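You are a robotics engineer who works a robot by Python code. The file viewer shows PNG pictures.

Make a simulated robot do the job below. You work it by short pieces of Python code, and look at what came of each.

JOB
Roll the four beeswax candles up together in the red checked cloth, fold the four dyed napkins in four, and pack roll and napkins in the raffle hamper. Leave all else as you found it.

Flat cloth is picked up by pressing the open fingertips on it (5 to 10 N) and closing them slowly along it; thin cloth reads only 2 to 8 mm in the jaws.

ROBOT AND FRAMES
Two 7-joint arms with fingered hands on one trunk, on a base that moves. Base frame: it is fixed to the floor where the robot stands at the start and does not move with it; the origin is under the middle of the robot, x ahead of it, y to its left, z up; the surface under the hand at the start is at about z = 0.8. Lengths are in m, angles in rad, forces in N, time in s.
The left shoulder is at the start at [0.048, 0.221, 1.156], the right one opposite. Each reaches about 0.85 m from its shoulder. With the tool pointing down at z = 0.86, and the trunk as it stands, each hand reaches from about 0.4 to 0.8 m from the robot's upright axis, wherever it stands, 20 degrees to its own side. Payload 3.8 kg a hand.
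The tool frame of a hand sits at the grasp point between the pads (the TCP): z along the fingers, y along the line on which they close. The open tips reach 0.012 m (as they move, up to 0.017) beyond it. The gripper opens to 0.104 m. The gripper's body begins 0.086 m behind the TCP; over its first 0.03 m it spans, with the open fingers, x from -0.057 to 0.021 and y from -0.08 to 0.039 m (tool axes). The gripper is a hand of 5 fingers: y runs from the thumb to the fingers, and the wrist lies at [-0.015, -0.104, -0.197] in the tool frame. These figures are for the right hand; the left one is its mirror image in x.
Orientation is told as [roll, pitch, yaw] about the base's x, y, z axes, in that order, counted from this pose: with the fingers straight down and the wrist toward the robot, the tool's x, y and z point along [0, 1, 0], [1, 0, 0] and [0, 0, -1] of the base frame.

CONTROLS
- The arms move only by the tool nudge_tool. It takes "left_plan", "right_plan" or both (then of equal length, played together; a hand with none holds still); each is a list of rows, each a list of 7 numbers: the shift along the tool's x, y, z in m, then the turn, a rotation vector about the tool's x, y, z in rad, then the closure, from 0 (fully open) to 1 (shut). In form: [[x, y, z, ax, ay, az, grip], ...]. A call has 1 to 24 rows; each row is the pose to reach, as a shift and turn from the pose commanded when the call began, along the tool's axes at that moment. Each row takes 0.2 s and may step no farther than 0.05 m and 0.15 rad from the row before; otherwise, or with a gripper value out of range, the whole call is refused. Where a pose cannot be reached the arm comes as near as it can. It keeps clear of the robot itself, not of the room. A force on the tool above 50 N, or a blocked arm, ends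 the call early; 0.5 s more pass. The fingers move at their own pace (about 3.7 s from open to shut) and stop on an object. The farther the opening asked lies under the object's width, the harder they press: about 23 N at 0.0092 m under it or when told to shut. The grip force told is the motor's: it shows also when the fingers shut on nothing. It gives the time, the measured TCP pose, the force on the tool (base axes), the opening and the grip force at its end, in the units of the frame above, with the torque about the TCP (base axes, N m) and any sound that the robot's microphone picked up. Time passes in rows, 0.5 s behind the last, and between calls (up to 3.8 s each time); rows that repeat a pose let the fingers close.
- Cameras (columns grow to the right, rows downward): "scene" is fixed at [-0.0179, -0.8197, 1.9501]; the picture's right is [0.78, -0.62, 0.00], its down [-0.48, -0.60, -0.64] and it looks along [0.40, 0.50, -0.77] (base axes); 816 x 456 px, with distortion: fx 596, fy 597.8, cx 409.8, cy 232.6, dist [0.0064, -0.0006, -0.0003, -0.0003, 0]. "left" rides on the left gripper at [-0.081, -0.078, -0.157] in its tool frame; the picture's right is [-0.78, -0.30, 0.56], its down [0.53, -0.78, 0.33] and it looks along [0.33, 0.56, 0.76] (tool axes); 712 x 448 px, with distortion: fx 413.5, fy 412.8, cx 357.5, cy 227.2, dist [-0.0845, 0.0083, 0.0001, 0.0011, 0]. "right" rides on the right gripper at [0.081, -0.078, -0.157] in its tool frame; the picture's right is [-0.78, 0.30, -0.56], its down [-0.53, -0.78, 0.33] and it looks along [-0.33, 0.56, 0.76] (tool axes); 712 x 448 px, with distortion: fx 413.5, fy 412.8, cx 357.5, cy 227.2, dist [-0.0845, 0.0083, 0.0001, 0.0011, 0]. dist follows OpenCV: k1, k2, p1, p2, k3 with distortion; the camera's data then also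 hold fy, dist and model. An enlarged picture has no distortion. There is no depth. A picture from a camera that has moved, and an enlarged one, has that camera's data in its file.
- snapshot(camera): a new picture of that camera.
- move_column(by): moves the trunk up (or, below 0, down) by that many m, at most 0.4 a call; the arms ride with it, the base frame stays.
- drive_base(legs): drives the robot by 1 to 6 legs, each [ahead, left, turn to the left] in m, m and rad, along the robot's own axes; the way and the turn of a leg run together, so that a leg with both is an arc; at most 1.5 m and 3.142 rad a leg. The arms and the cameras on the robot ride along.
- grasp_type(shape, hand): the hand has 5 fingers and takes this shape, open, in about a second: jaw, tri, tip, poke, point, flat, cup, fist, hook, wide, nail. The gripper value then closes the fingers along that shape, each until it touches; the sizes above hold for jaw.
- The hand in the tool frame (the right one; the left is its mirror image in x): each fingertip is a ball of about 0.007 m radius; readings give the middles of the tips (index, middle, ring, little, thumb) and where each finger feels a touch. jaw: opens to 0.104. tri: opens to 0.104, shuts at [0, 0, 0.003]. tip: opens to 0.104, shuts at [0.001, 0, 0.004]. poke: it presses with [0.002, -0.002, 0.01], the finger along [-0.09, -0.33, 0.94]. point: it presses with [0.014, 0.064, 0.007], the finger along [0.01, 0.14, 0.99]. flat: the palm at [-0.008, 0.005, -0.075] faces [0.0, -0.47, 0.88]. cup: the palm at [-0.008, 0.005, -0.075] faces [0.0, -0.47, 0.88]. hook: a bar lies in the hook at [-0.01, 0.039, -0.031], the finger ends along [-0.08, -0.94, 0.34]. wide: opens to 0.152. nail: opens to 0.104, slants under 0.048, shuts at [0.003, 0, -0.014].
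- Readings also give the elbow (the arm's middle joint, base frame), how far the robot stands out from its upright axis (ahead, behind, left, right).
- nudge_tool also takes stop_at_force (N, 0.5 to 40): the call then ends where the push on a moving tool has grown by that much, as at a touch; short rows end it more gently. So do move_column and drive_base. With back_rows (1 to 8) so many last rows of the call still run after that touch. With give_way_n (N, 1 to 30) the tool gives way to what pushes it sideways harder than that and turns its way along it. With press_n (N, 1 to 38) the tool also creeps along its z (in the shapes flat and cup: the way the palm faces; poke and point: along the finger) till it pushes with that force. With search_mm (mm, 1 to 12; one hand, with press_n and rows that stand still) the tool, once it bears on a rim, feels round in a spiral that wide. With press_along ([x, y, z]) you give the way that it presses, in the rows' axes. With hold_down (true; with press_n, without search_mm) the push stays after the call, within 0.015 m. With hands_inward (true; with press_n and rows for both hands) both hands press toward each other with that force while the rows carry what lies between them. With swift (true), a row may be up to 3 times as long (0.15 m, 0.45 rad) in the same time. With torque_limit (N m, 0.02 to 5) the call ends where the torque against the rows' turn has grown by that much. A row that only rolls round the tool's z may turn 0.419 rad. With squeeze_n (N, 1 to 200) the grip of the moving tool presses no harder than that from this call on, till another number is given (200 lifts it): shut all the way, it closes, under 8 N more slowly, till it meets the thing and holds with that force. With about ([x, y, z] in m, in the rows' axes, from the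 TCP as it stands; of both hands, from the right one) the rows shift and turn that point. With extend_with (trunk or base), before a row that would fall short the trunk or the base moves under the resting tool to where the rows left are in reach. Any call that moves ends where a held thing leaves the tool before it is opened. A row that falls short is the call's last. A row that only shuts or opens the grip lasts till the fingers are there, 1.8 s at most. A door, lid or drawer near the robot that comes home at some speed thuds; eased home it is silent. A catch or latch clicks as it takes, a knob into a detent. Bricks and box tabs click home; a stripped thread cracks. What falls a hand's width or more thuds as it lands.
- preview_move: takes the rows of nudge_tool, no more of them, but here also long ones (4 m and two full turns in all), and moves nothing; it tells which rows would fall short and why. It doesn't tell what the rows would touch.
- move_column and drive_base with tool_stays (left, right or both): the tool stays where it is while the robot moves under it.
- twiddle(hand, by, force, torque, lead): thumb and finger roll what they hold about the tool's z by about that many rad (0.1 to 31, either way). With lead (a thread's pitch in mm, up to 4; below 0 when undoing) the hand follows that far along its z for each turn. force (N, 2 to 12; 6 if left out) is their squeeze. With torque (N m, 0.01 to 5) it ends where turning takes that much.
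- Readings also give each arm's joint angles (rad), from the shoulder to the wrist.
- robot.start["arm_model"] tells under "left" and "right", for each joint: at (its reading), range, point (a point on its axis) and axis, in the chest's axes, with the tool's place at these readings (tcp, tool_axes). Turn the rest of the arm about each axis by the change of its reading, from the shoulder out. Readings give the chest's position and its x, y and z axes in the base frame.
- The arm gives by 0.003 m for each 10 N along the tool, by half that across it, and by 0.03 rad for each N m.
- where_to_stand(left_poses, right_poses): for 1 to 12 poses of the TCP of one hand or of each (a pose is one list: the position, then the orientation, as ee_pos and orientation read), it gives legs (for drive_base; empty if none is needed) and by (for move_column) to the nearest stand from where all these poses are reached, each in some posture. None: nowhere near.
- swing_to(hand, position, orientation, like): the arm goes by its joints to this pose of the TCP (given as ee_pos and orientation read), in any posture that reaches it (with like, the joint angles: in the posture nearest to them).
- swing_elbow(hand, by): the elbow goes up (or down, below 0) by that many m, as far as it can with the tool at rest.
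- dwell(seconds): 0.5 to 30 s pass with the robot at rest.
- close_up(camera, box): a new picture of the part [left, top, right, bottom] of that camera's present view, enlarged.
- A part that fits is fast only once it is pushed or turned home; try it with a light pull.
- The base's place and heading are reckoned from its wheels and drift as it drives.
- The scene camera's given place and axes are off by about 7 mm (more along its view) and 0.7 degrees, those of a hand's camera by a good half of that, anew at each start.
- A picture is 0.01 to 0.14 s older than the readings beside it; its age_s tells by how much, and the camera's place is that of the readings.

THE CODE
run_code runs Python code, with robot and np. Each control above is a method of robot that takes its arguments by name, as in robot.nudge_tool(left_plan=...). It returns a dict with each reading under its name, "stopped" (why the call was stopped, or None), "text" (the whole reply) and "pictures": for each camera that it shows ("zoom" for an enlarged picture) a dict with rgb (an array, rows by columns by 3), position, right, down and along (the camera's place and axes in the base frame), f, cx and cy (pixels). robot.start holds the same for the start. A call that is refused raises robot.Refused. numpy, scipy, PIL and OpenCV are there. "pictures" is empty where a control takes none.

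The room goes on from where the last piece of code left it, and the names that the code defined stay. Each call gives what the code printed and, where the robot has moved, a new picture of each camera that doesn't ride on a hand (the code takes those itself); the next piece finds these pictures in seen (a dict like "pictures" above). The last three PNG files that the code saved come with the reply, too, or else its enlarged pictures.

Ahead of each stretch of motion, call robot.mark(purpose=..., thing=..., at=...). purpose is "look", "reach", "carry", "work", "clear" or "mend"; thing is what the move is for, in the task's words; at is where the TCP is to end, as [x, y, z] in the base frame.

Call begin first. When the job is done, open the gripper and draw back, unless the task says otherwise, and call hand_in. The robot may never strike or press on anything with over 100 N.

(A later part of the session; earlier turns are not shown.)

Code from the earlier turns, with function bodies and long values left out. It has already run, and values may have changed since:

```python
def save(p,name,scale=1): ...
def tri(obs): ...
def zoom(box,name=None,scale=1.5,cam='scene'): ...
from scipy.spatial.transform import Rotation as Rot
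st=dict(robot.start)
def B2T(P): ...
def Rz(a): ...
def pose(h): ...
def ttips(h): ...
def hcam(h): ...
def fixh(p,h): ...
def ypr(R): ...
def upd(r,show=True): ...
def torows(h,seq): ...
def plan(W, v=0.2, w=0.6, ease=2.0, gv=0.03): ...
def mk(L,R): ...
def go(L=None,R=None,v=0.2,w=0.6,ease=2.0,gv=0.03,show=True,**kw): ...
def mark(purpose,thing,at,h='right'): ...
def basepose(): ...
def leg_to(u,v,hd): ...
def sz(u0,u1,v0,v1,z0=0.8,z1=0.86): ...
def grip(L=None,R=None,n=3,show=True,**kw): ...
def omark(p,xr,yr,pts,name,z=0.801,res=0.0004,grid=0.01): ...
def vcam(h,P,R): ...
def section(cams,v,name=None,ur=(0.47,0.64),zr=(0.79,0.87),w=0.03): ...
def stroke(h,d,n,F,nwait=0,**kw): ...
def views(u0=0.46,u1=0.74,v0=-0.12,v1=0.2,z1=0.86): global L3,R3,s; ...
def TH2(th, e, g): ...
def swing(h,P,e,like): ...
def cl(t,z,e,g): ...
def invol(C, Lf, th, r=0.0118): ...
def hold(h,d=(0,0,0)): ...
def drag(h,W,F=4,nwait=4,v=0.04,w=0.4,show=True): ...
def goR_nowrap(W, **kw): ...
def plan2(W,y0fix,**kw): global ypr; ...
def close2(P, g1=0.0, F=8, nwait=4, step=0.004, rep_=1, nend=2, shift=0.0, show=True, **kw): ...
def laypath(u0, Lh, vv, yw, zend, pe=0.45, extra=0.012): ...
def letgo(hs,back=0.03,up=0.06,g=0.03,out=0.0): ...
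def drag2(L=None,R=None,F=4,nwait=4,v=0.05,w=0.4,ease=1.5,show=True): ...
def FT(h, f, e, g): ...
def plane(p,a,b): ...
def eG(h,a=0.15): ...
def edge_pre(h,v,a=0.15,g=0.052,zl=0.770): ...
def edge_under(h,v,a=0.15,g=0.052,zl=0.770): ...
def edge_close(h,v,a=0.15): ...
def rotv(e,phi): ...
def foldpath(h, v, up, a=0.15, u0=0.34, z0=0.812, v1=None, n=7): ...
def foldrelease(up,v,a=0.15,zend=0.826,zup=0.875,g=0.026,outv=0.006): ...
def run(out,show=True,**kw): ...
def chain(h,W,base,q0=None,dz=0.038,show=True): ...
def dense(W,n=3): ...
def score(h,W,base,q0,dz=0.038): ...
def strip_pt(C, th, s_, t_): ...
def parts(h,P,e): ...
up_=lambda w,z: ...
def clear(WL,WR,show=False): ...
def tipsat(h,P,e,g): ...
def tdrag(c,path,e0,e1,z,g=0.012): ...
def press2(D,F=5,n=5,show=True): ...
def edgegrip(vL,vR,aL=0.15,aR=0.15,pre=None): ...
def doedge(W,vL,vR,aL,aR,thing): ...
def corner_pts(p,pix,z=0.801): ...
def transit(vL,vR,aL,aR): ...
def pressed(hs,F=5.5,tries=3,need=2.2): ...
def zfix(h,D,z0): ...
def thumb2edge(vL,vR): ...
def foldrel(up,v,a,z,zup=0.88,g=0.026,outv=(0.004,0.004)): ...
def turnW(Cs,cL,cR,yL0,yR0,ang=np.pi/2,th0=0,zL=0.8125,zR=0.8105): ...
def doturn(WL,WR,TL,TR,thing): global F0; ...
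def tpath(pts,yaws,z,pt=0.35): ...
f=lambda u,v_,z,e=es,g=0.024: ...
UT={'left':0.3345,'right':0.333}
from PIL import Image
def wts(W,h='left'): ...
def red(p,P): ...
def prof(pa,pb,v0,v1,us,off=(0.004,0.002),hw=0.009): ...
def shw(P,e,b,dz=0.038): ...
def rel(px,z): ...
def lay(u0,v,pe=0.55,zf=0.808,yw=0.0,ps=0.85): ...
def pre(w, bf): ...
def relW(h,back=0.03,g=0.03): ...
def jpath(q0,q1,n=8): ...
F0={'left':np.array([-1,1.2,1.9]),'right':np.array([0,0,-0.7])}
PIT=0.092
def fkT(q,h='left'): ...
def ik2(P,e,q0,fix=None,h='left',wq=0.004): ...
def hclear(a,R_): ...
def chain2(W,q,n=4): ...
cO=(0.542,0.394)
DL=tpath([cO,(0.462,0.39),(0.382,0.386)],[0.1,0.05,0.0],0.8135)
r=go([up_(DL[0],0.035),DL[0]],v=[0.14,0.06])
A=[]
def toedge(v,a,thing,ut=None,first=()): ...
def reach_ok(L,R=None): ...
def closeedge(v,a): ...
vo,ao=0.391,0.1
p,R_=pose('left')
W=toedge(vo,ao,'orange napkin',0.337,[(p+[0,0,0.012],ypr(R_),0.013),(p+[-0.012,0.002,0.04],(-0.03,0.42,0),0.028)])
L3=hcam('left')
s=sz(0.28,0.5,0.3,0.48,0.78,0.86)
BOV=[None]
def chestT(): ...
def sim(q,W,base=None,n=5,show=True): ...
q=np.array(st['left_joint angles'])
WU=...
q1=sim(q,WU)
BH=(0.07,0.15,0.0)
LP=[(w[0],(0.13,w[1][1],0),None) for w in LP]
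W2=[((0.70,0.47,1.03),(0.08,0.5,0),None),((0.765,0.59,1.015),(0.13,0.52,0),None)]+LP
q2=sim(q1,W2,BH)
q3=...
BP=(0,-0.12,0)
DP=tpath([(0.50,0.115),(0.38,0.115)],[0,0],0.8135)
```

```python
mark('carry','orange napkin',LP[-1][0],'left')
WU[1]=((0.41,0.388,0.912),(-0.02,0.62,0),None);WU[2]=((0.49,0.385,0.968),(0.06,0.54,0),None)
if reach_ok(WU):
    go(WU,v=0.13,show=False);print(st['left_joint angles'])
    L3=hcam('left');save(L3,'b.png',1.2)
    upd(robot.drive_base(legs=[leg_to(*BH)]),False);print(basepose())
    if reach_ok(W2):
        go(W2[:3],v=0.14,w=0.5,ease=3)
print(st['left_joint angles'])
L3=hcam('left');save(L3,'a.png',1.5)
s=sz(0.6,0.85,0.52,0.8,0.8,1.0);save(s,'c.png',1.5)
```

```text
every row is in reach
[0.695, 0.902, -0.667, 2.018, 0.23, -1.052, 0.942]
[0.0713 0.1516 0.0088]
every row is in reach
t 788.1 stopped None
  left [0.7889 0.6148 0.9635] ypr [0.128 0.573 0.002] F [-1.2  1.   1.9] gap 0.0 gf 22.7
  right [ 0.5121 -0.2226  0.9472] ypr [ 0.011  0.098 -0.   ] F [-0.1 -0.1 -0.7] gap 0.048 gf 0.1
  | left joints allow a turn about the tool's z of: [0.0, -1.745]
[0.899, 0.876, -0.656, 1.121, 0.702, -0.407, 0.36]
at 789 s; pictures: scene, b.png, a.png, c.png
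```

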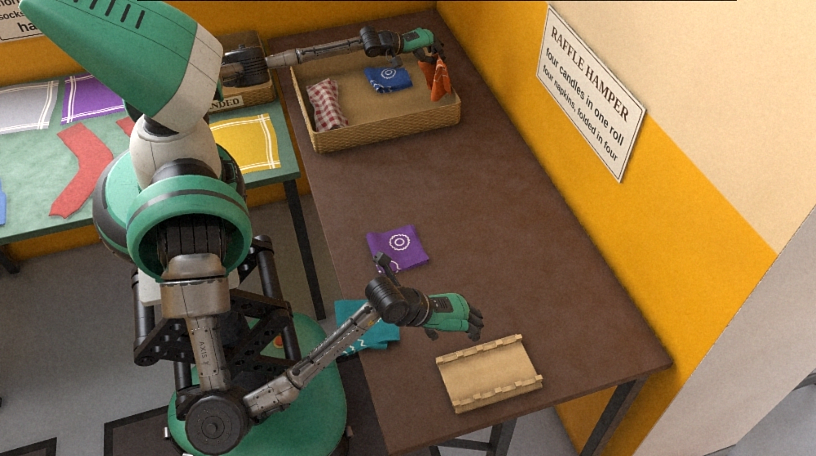

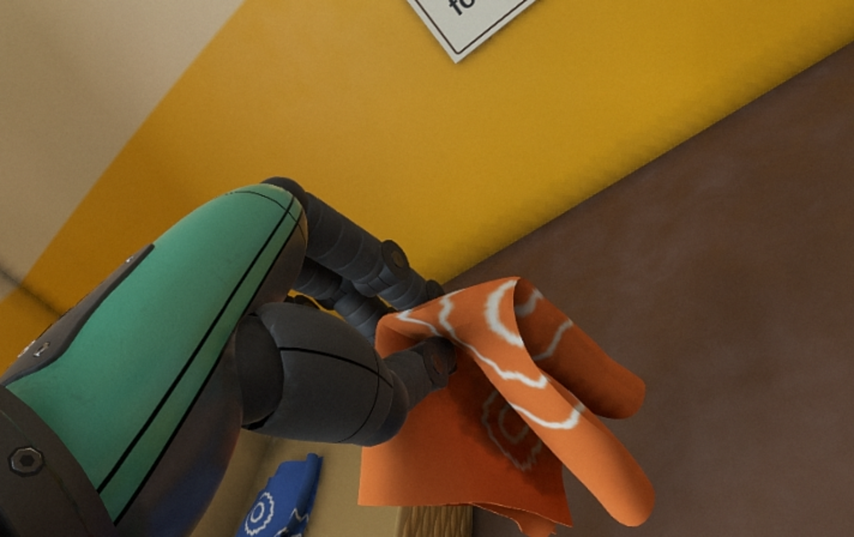

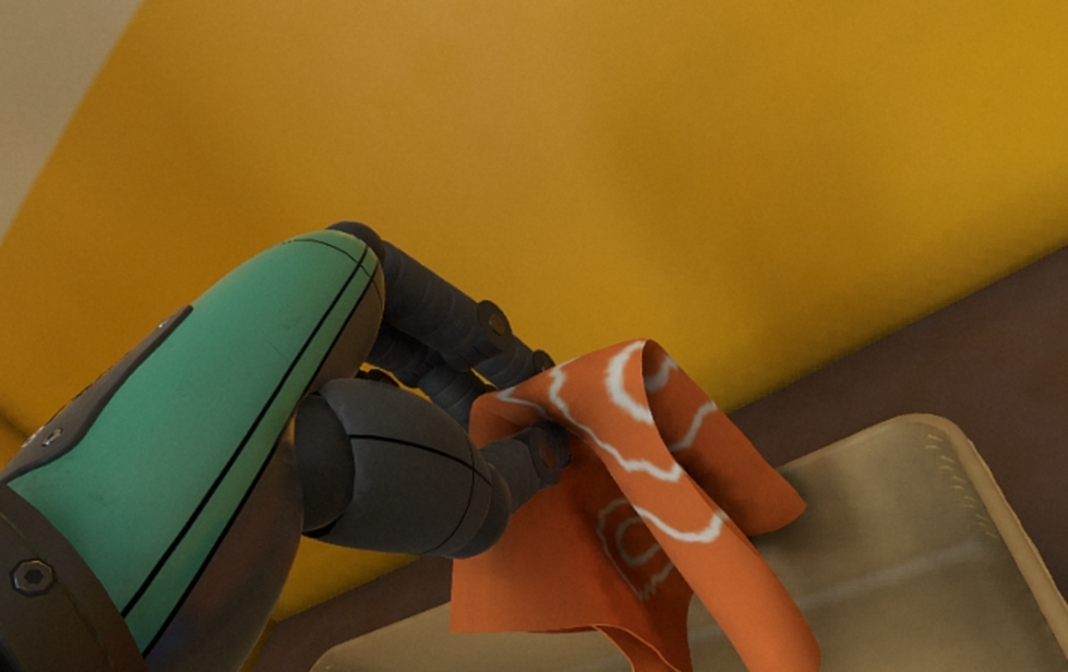

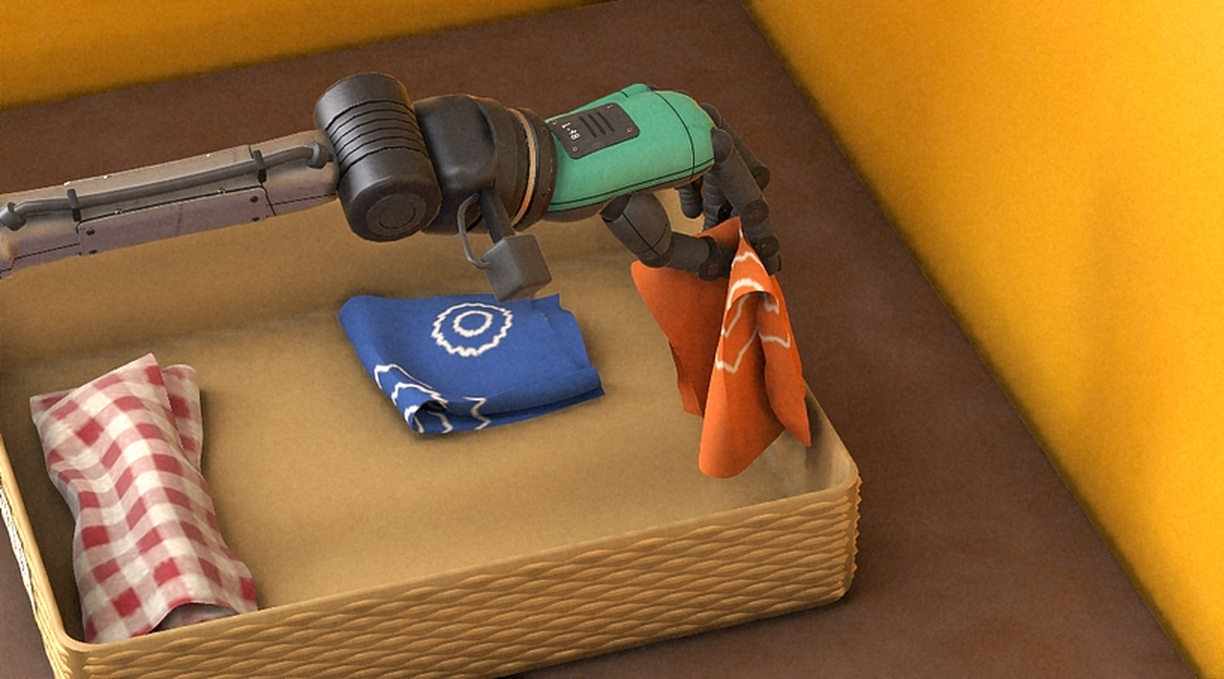

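```python
mark('carry','orange napkin',LP[-1][0],'left')
go(LP[1:4],v=0.07)
L3=hcam('left');save(L3,'a.png',1.5)
s=sz(0.6,0.85,0.52,0.8,0.8,0.95);save(s,'c.png',1.5)
```

```text
t 791.1 stopped None
  left [0.7099 0.6145 0.8893] ypr [ 0.133  0.52  -0.004] F [-0.9  1.2  1.7] gap 0.0 gf 22.9
  right [ 0.512  -0.2226  0.9473] ypr [ 0.011  0.098 -0.   ] F [-0.1 -0.  -0.7] gap 0.048 gf 0.0
  | left joints allow a turn about the tool's z of: [0.175, -2.618]
at 791 s; pictures: scene, a.png, c.png
```

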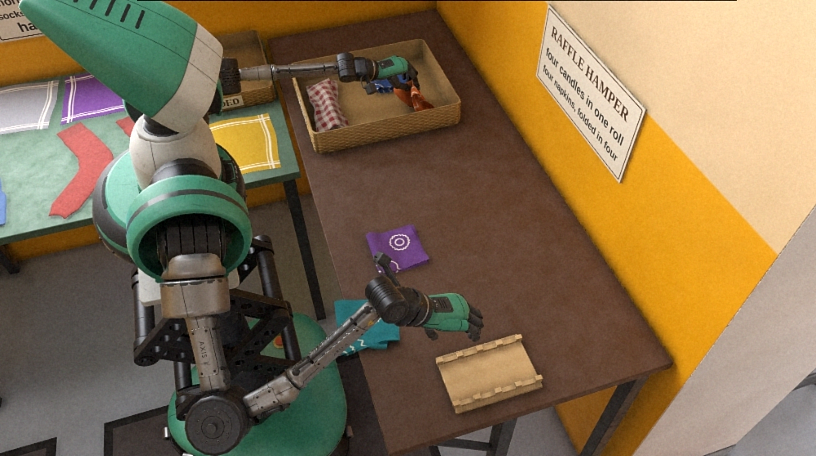

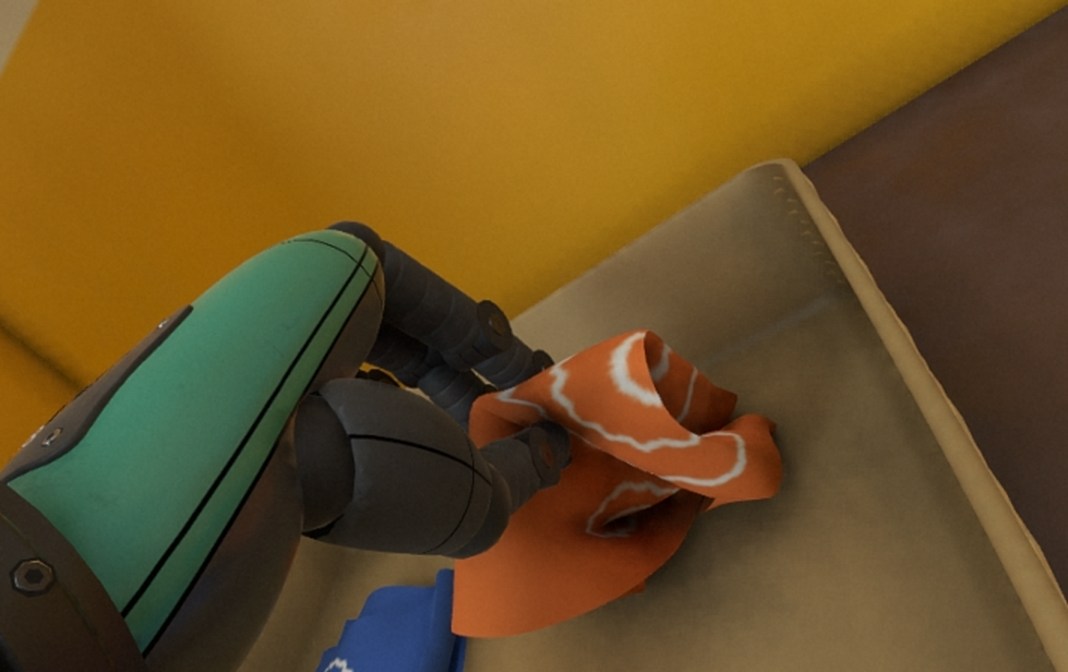

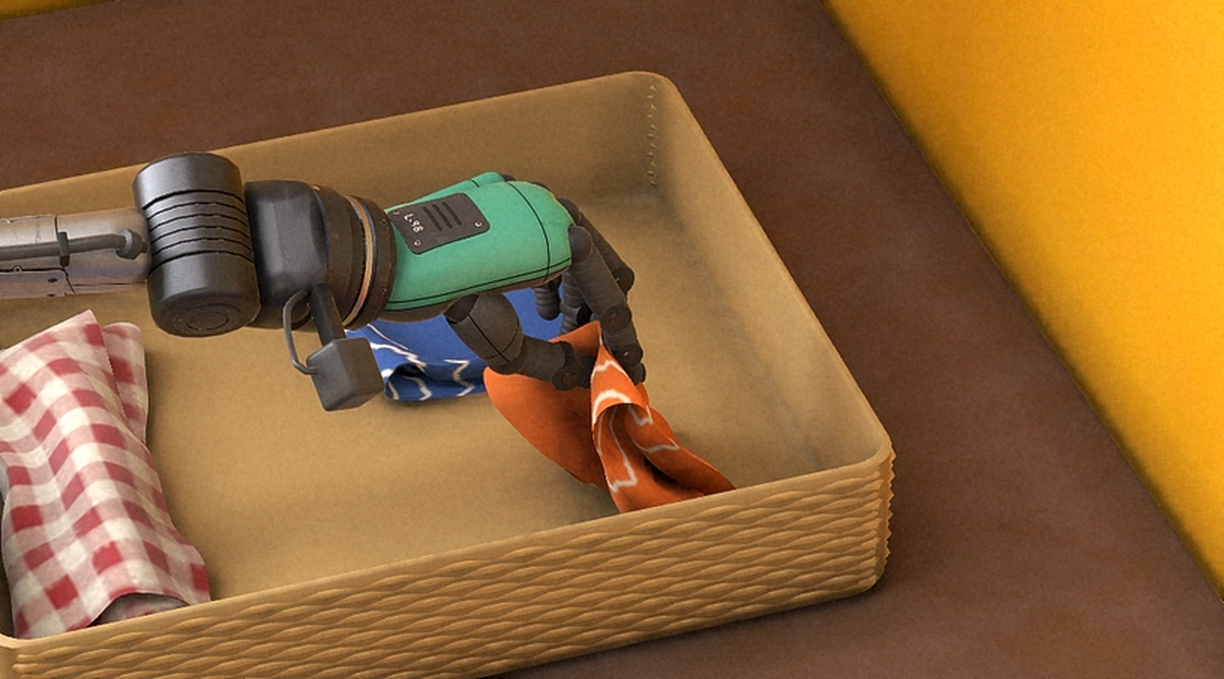

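```python
go([((0.685,0.613,0.877),(0.11,0.54,0),None),((0.662,0.612,0.858),(0.08,0.55,0),None)],v=0.06)
L3=hcam('left');save(L3,'a.png',1.5)
s=sz(0.6,0.85,0.52,0.8,0.8,0.93);save(s,'c.png',1.5)
```

```text
t 792.8 stopped None
  left [0.6617 0.6124 0.8573] ypr [0.082 0.543 0.005] F [-1.1  1.1  1.6] gap 0.0 gf 23.3
  right [ 0.512  -0.2226  0.9473] ypr [ 0.011  0.098 -0.   ] F [ 0.2 -0.2 -0.5] gap 0.048 gf 0.1
  | left joints allow a turn about the tool's z of: [0.175, -3.665]
at 793 s; pictures: scene, a.png, c.png
```

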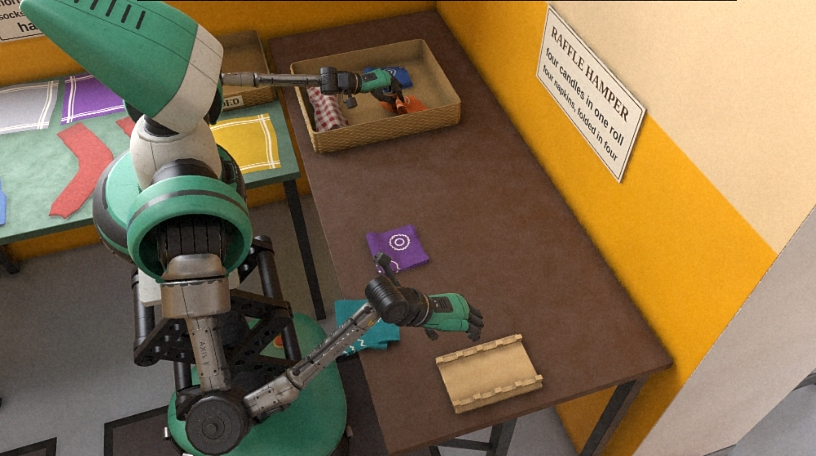

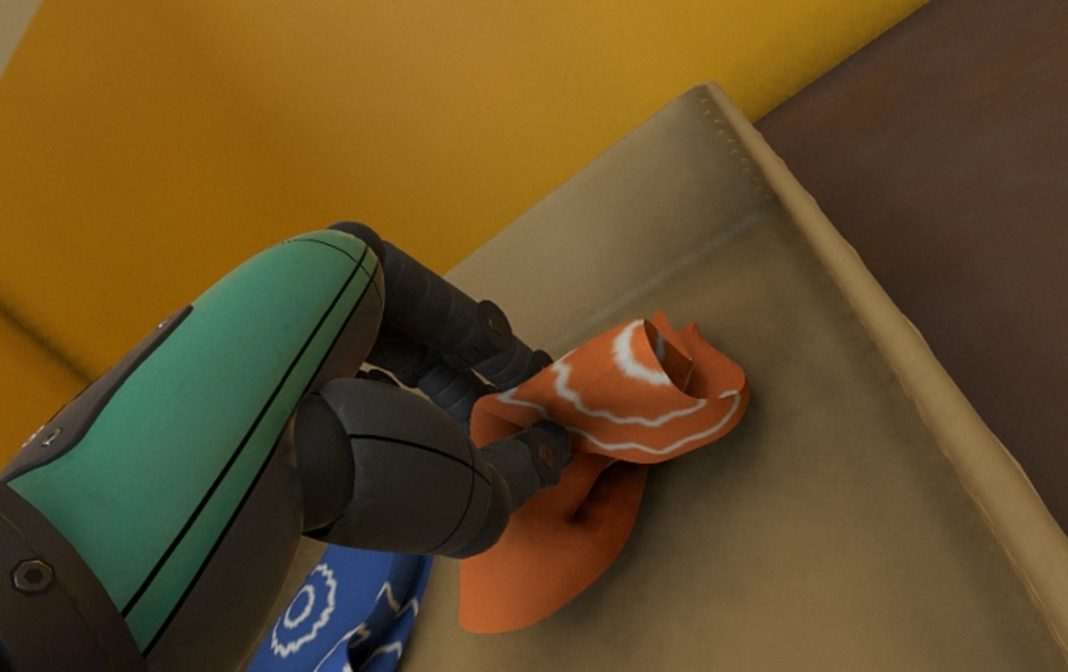

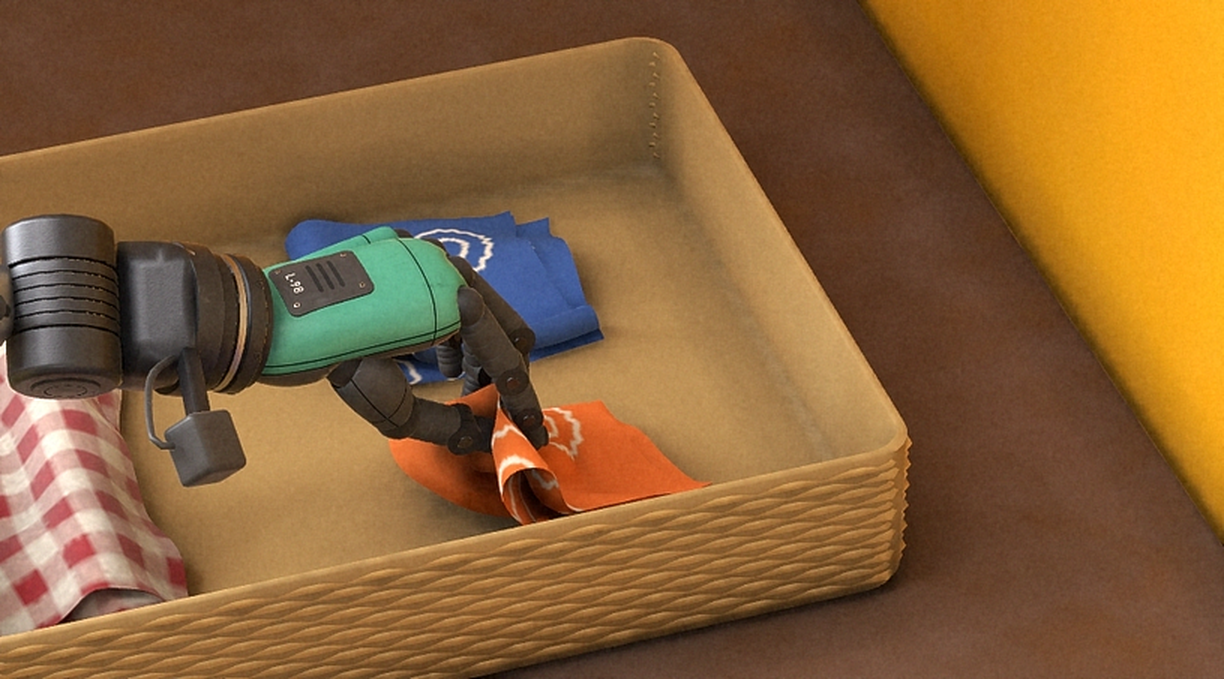

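```python
Z=fixh(zoom([250,150,560,448],cam='left'),'left');save(Z,'a.png',1.5)
omark(L3,(0.58,0.82),(0.5,0.74),[pose('left')[0]],'b.png',z=0.815,res=0.0003)
s=sz(0.6,0.8,0.56,0.7,0.8,0.88);save(s,'c.png',1.5)
```

```text
at 793 s; pictures: a.png, b.png, c.png
```

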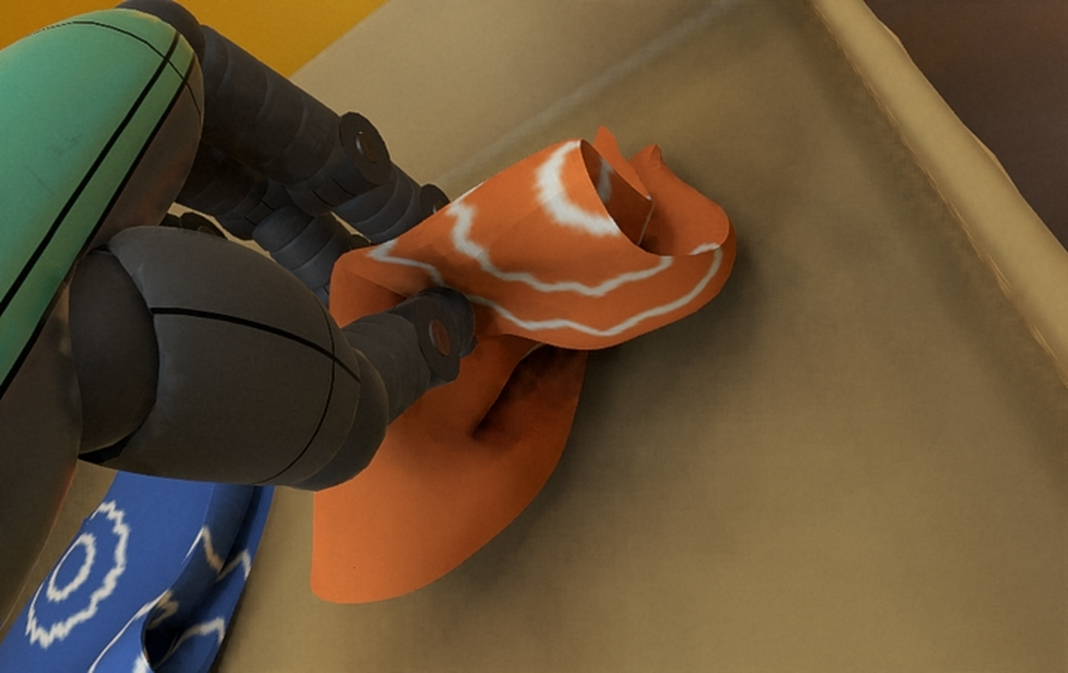

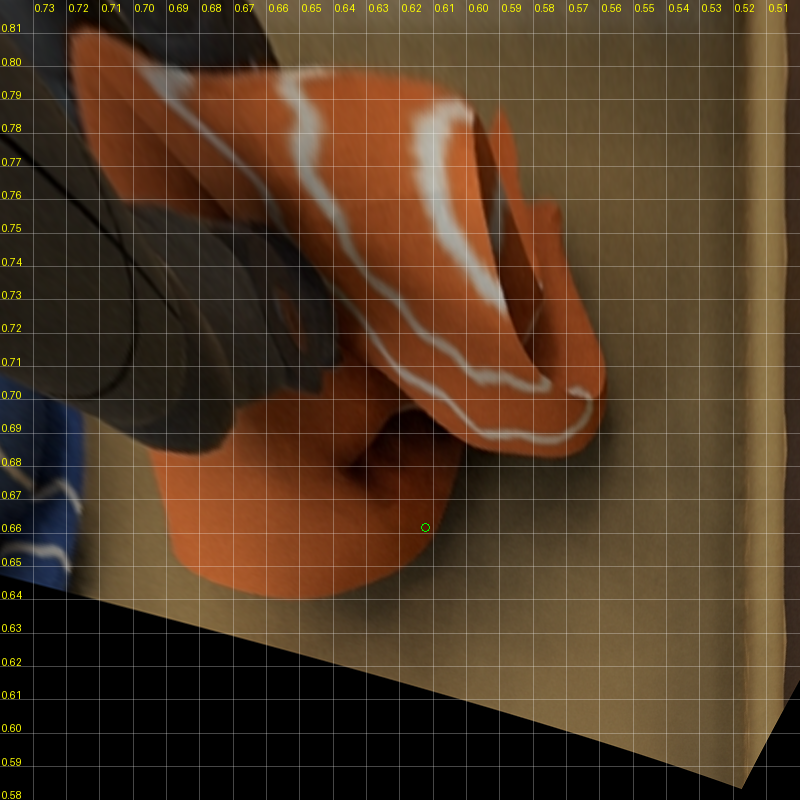

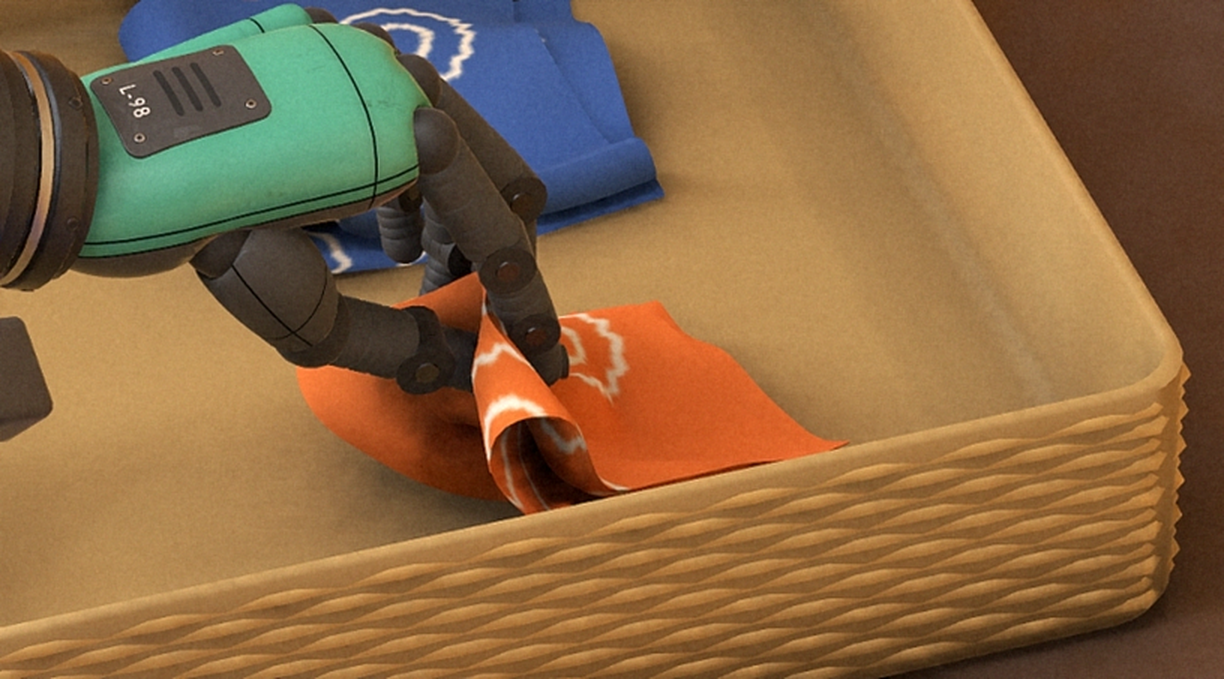

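```python
W=[((0.70,0.615,0.905),(0.04,0.35,0),None),((0.735,0.62,0.955),(0.0,0.05,0),None)]
q=np.array(st['left_joint angles']);sim(q,W)
if reach_ok(W):
    mark('mend','orange napkin',W[-1][0],'left')
    go(W,v=0.09)
L3=hcam('left');save(L3,'a.png',1.5)
s=sz(0.62,0.85,0.52,0.72,0.8,0.98);save(s,'c.png',1.5)
```

```text
[0.66 0.62 0.86] [ 0.2   1.03 -0.3   1.51  0.35 -0.27  0.74] 0.000 elb [0.15 0.62 1.04]
[0.7  0.62 0.9 ] [ 0.69  1.1  -0.64  1.38  0.97 -0.53  0.26] 0.000 elb [0.21 0.63 1.09]
[0.74 0.62 0.96] [ 1.16  0.84 -0.72  0.93  1.1  -1.02 -0.11] 0.000 elb [0.3  0.58 1.11]
every row is in reach
t 794.8 stopped None
  left [0.7346 0.6195 0.9554] ypr [-0.002  0.056 -0.003] F [-1.2  1.2  1.6] gap 0.0 gf 23.2
  right [ 0.512  -0.2225  0.9472] ypr [ 0.011  0.098 -0.   ] F [ 0.2 -0.2 -0.6] gap 0.048 gf 0.0
  | left joints allow a turn about the tool's z of: [0.349, -1.571]
at 795 s; pictures: scene, a.png, c.png
```

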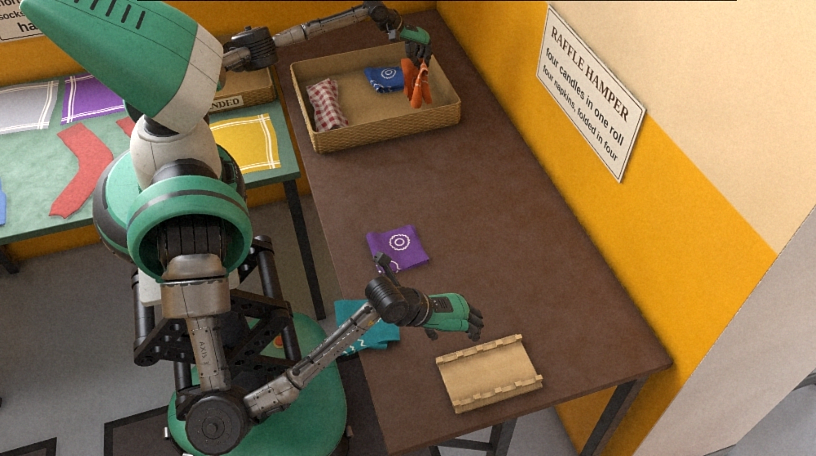

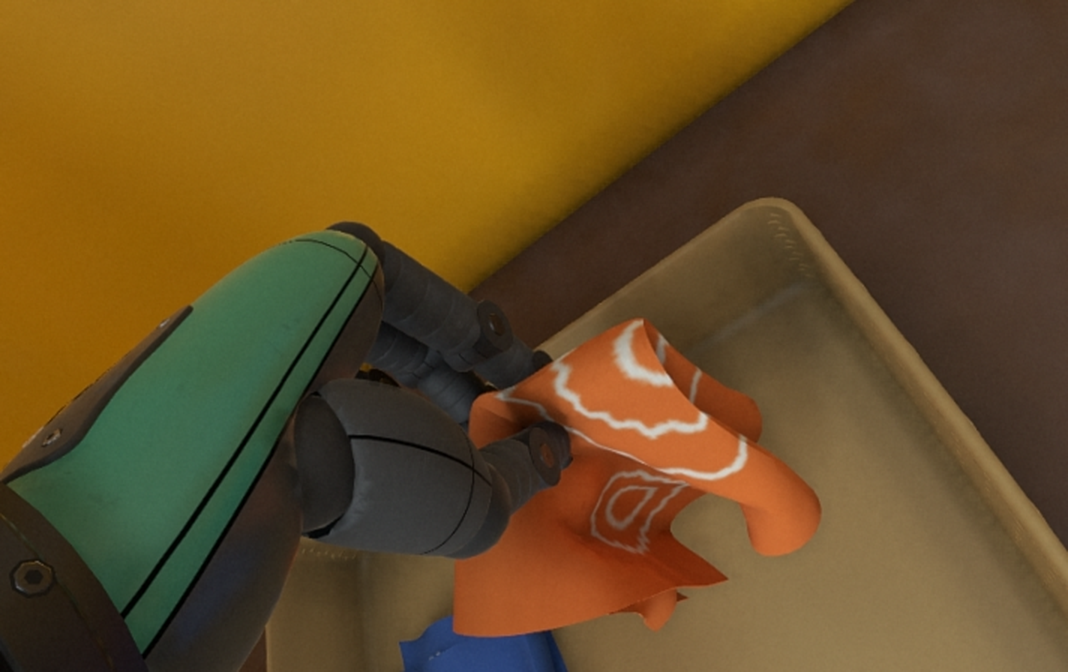

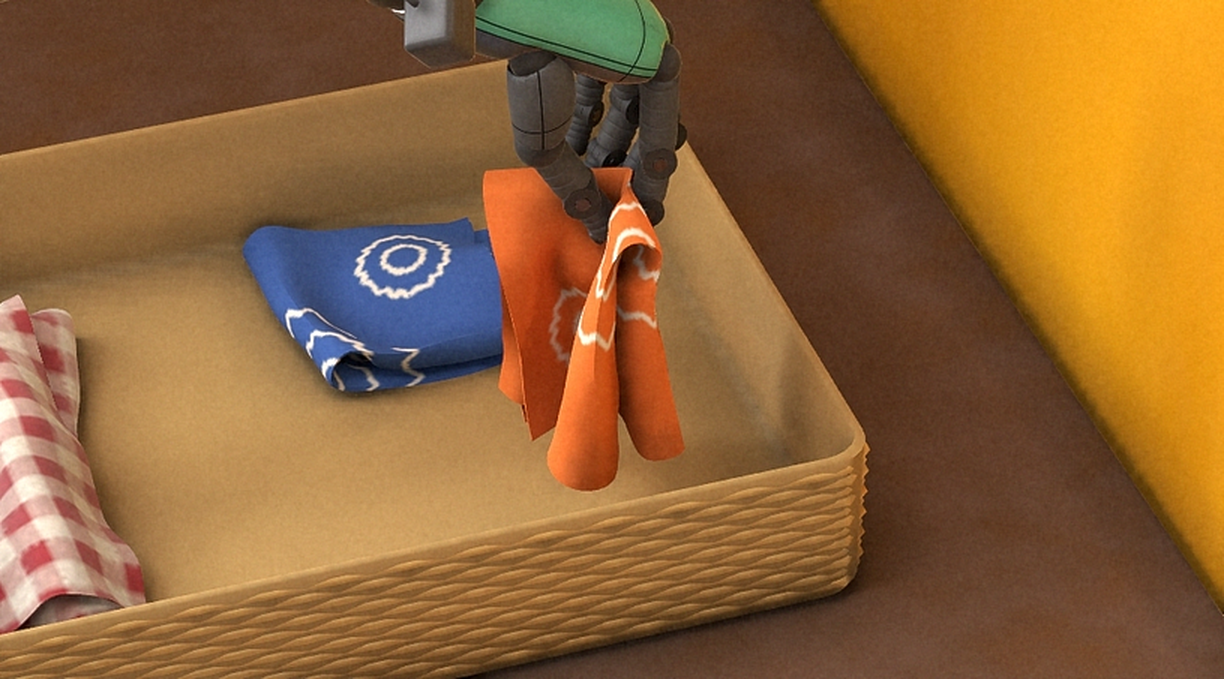

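```python
p,R_=pose('left');print(np.round((np.array(ttips('left'))-p)@R_,4));print(st['left_fingertips'])
for a_,b_,n_ in[((727,578),(532,440),'lowerL'),((790,553),(585,490),'lowerR tube'),((760,425),(670,460),'upperR'),((455,632),(485,172),'foldL'),((643,320),(638,245),'foldR'),((655,630),(505,395),'upperL?')]:
    X,e_=tri([(L3,np.array(a_)/1.5),(s,np.array(b_)/1.5)]);print(n_,np.round(X-p,3),e_)
```

```text
[[-0.0079  0.0126  0.006 ]
 [ 0.0119  0.0041  0.0034]
 [ 0.0265 -0.0001  0.0003]
 [ 0.0436  0.0025 -0.0112]
 [-0.0032  0.0004 -0.0002]]
[[-0.0079, 0.0126, 0.006], [0.0119, 0.0041, 0.0034], [0.0265, -0.0001, 0.0003], [0.0436, 0.0025, -0.0112], [-0.0032, 0.0004, -0.0002]]
lowerL [-0.035 -0.005 -0.109] [array([1.9, 5.8]), array([ 4.9, -1.1])]
lowerR tube [-0.026 -0.031 -0.123] [array([-2.5, -7.3]), array([-6.4,  1.5])]
upperR [ 0.015 -0.048 -0.102] [array([0.8, 1.2]), array([ 1.1, -0.5])]
foldL [-0.041  0.042  0.006] [array([1.7, 7.1]), array([ 4.3, -1.2])]
foldR [-0.001 -0.053  0.024] [array([8.2, 8.4]), array([ 4.7, -5. ])]
upperL? [-0.039  0.034 -0.111] [array([0.4, 1.6]), array([ 1.4, -0.1])]
at 795 s; pictures: none, as the robot has not moved
```

```python
mark('mend','orange napkin',pose('left')[0],'left')
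grip(L=0,n=3,squeeze_n=7)
print(st['left_fingertips'])
L3=hcam('left');save(L3,'a.png',1.5)
s=sz(0.62,0.85,0.52,0.72,0.8,0.98);save(s,'c.png',1.5)
```

```text
t 796.5 stopped None
  left [0.735  0.6202 0.9553] ypr [-0.003  0.058 -0.   ] F [-1.5  0.9  1.6] gap 0.0 gf 7.5
  right [ 0.5121 -0.2226  0.9472] ypr [ 0.011  0.098 -0.   ] F [ 0.2 -0.2 -0.8] gap 0.048 gf 0.0
  | left_mean force: [-1.12, 1.47, 1.63] | right_mean force: [0.02, -0.13, -0.66] | left joints allow a turn about the tool's z of: [0.349, -1.571]
[[-0.0071, 0.012, 0.0057], [0.0111, 0.0033, 0.003], [0.0265, -0.0001, 0.0003], [0.0436, 0.0025, -0.0112], [-0.003, -0.0015, 0.0012]]
at 797 s; pictures: scene, a.png, c.png
```

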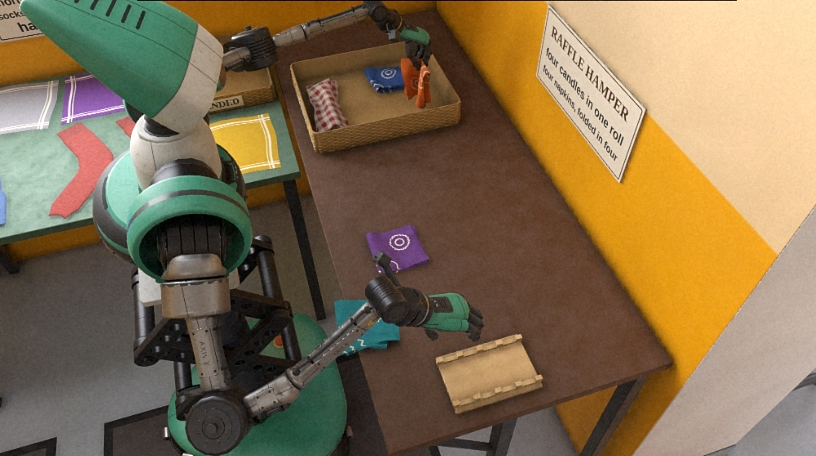

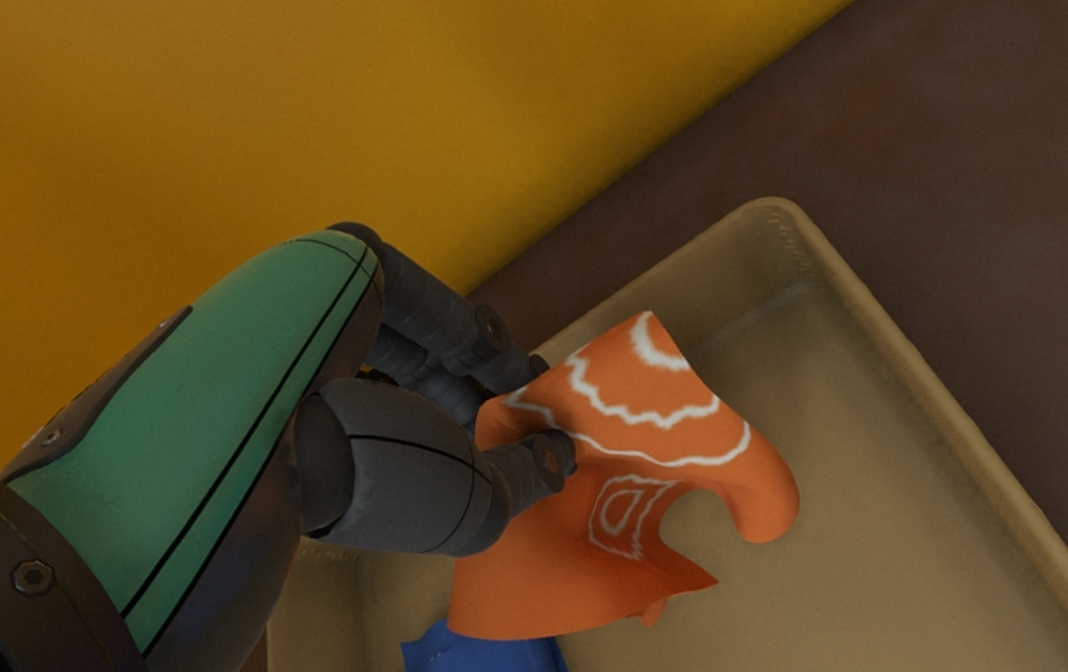

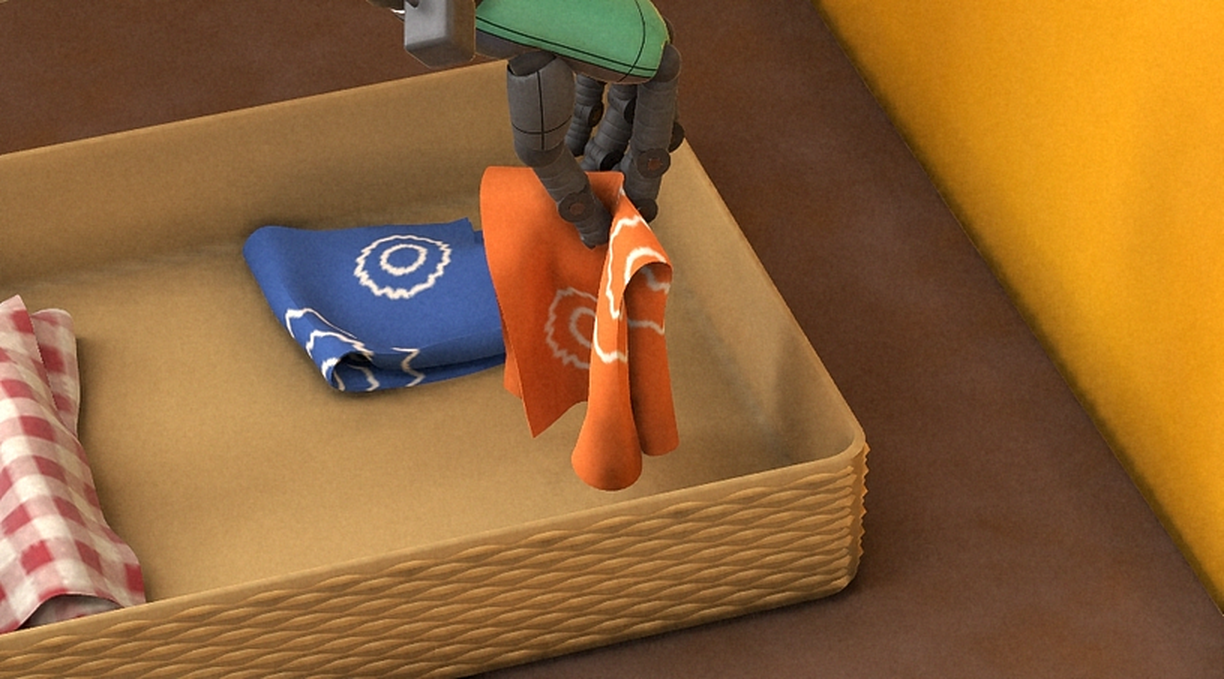

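```python
BH=(0.13,0.19,-0.05)
def layf(u0,v,yw=-0.25,zf=0.808,pe=-0.33,D=0.155):
    d=[(0.0,0.147,0),(0.045,0.119,0.0),(0.29,0.102,0.2),(0.58,0.077,0.5),(0.85,0.047,0.8),(1,0.027,1)]
    return [((u0+a*D,v,zf+z),(yw,0.05+(pe-0.05)*k,0),None) for a,z,k in d]
LF=layf(0.575,0.618)
H0=pre((np.array(LF[0][0])+[0,0,0.035],LF[0][1],None),BH);print(H0)
q=np.array(st['left_joint angles']);q1=sim(q,[H0]);q2=sim(q1,LF,BH)
print([shw(w[0],w[1],BH) for w in LF])
```

```text
(array([0.4903, 0.6051, 0.99  ]), (np.float64(-0.19123021072218896), np.float64(0.05), np.float64(0.0)), None)
[0.73 0.63 0.95] [ 1.2   0.88 -0.83  0.93  1.18 -0.97 -0.11] 0.000 elb [0.29 0.59 1.12]
[0.49 0.61 0.99] [ 0.93  1.9  -1.03  2.    1.76 -0.64 -0.08] 0.000 elb [0.06 0.66 1.25]
[0.58 0.62 0.99] [ 0.93  1.9  -1.03  2.    1.76 -0.64 -0.08] 0.000 elb [0.15 0.7  1.25]
[0.57 0.62 0.96] [ 0.89  1.87 -1.08  1.99  1.71 -0.55 -0.07] 0.000 elb [0.16 0.7  1.25]
[0.58 0.62 0.93] [ 0.86  1.81 -1.11  1.95  1.65 -0.5  -0.05] 0.000 elb [0.17 0.7  1.24]
[0.62 0.62 0.91] [ 0.87  1.61 -1.04  1.78  1.56 -0.69 -0.03] 0.000 elb [0.21 0.7  1.2 ]
[0.66 0.62 0.88] [ 0.96  1.33 -1.02  1.5   1.46 -0.92 -0.08] 0.000 elb [0.27 0.68 1.15]
[0.71 0.62 0.86] [ 1.08  1.06 -1.05  1.15  1.39 -1.07 -0.19] 0.000 elb [0.33 0.64 1.12]
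[0.73 0.62 0.84] [ 1.17  0.87 -1.08  0.85  1.36 -1.13 -0.3 ] 0.000 elb [0.38 0.6  1.11]
[0.388, 0.398, 0.438, 0.494, 0.553, 0.59]
at 797 s; pictures: none, as the robot has not moved
```

```python
mark('mend','orange napkin',LF[-1][0],'left')
upd(robot.drive_base(legs=[leg_to(*BH)],tool_stays='left'));print(basepose(),st['left_joint angles'])
W=[((0.64,0.619,0.965),(-0.15,0.05,0),None),((0.583,0.618,0.958),(-0.25,0.05,0),None),((0.578,0.618,0.94),(-0.25,0.05,0),None)]+LF[1:]
if reach_ok(W):
    go(W[:-2],v=[0.13,0.1,0.06,0.06,0.07,0.07])
L3=hcam('left');save(L3,'a.png',1.5)
s=sz(0.52,0.8,0.52,0.72,0.8,0.93);save(s,'c.png',1.5)
```

```text
t 799.7 stopped None
  left [0.7352 0.6232 0.9547] ypr [-0.003  0.056  0.   ] F [-1.4  1.1  1.7] gap 0.0 gf 7.3
  right [ 0.55   -0.2075  0.9473] ypr [-0.049  0.098 -0.002] F [-0.   0.1 -0.6] gap 0.048 gf 0.1
[ 0.1267  0.1899 -0.0562] [0.929, 1.262, -0.785, 1.539, 1.162, -0.953, 0.288]
every row is in reach
t 804.3 stopped None
  left [0.6634 0.617  0.8858] ypr [-0.25  -0.143  0.   ] F [-1.4  1.   1.5] gap 0.0 gf 6.9
  right [ 0.5492 -0.2089  0.9476] ypr [-0.049  0.098 -0.002] F [ 0.1  0.  -0.7] gap 0.048 gf 0.0
  | left joints allow a turn about the tool's z of: [1.222, -2.793]
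at 804 s; pictures: scene, a.png, c.png
```

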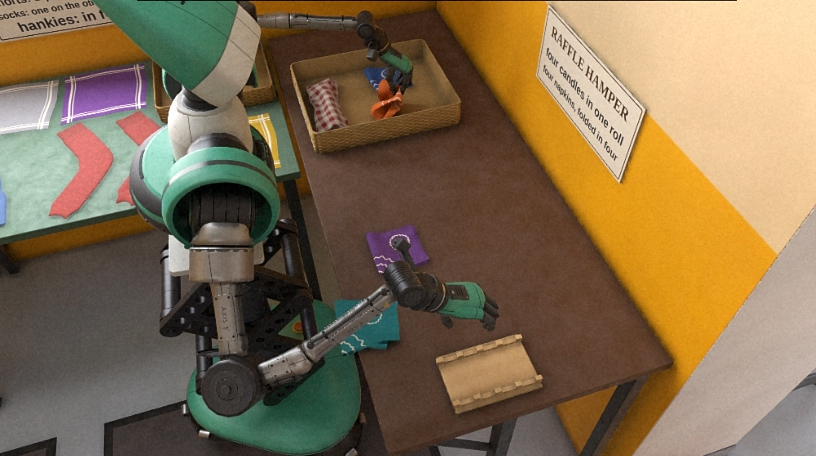

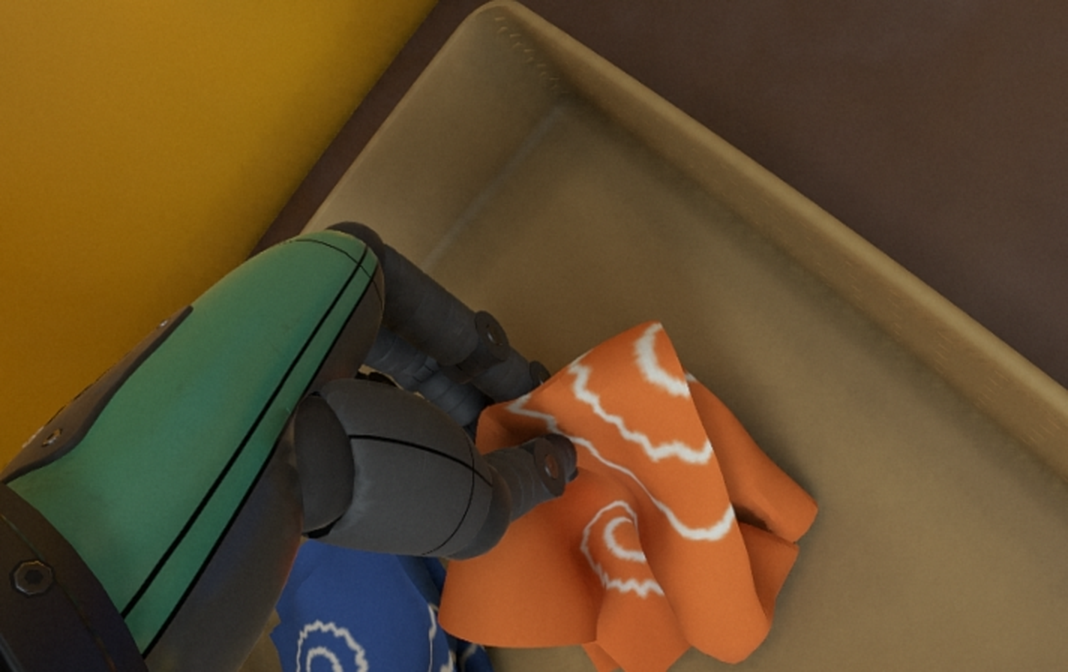

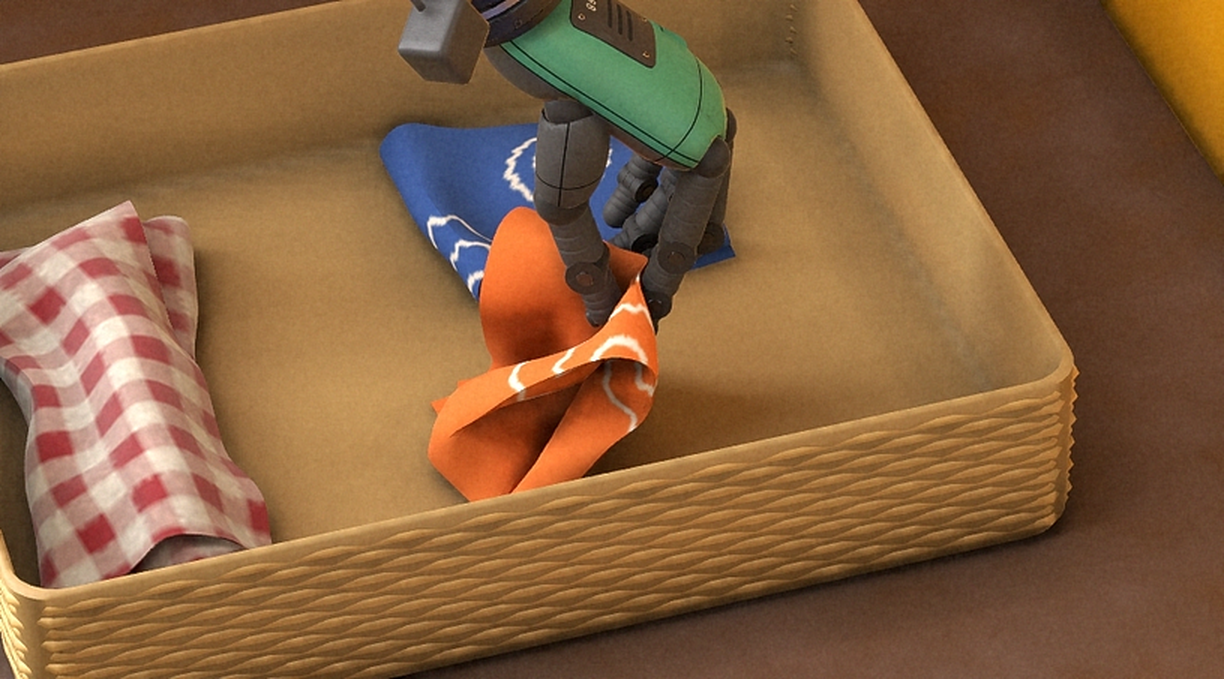

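```python
go([((0.69,0.625,0.87),(-0.22,-0.21,0),None),((0.713,0.63,0.853),(-0.2,-0.27,0),None)],v=0.06)
L3=hcam('left');save(L3,'a.png',1.5)
s=sz(0.55,0.8,0.52,0.72,0.8,0.91);save(s,'c.png',1.5)
omark(L3,(0.55,0.8),(0.5,0.74),[pose('left')[0]],'b.png',z=0.82,res=0.0003)
```

```text
t 806.3 stopped None
  left [0.7121 0.6294 0.8527] ypr [-0.202 -0.274  0.   ] F [-1.6  0.8  1.9] gap 0.0 gf 6.7
  right [ 0.5492 -0.2089  0.9477] ypr [-0.049  0.098 -0.002] F [ 0.   0.2 -0.5] gap 0.048 gf 0.1
  | left joints allow a turn about the tool's z of: [0.524, -1.92]
at 806 s; pictures: scene, a.png, c.png, b.png
```

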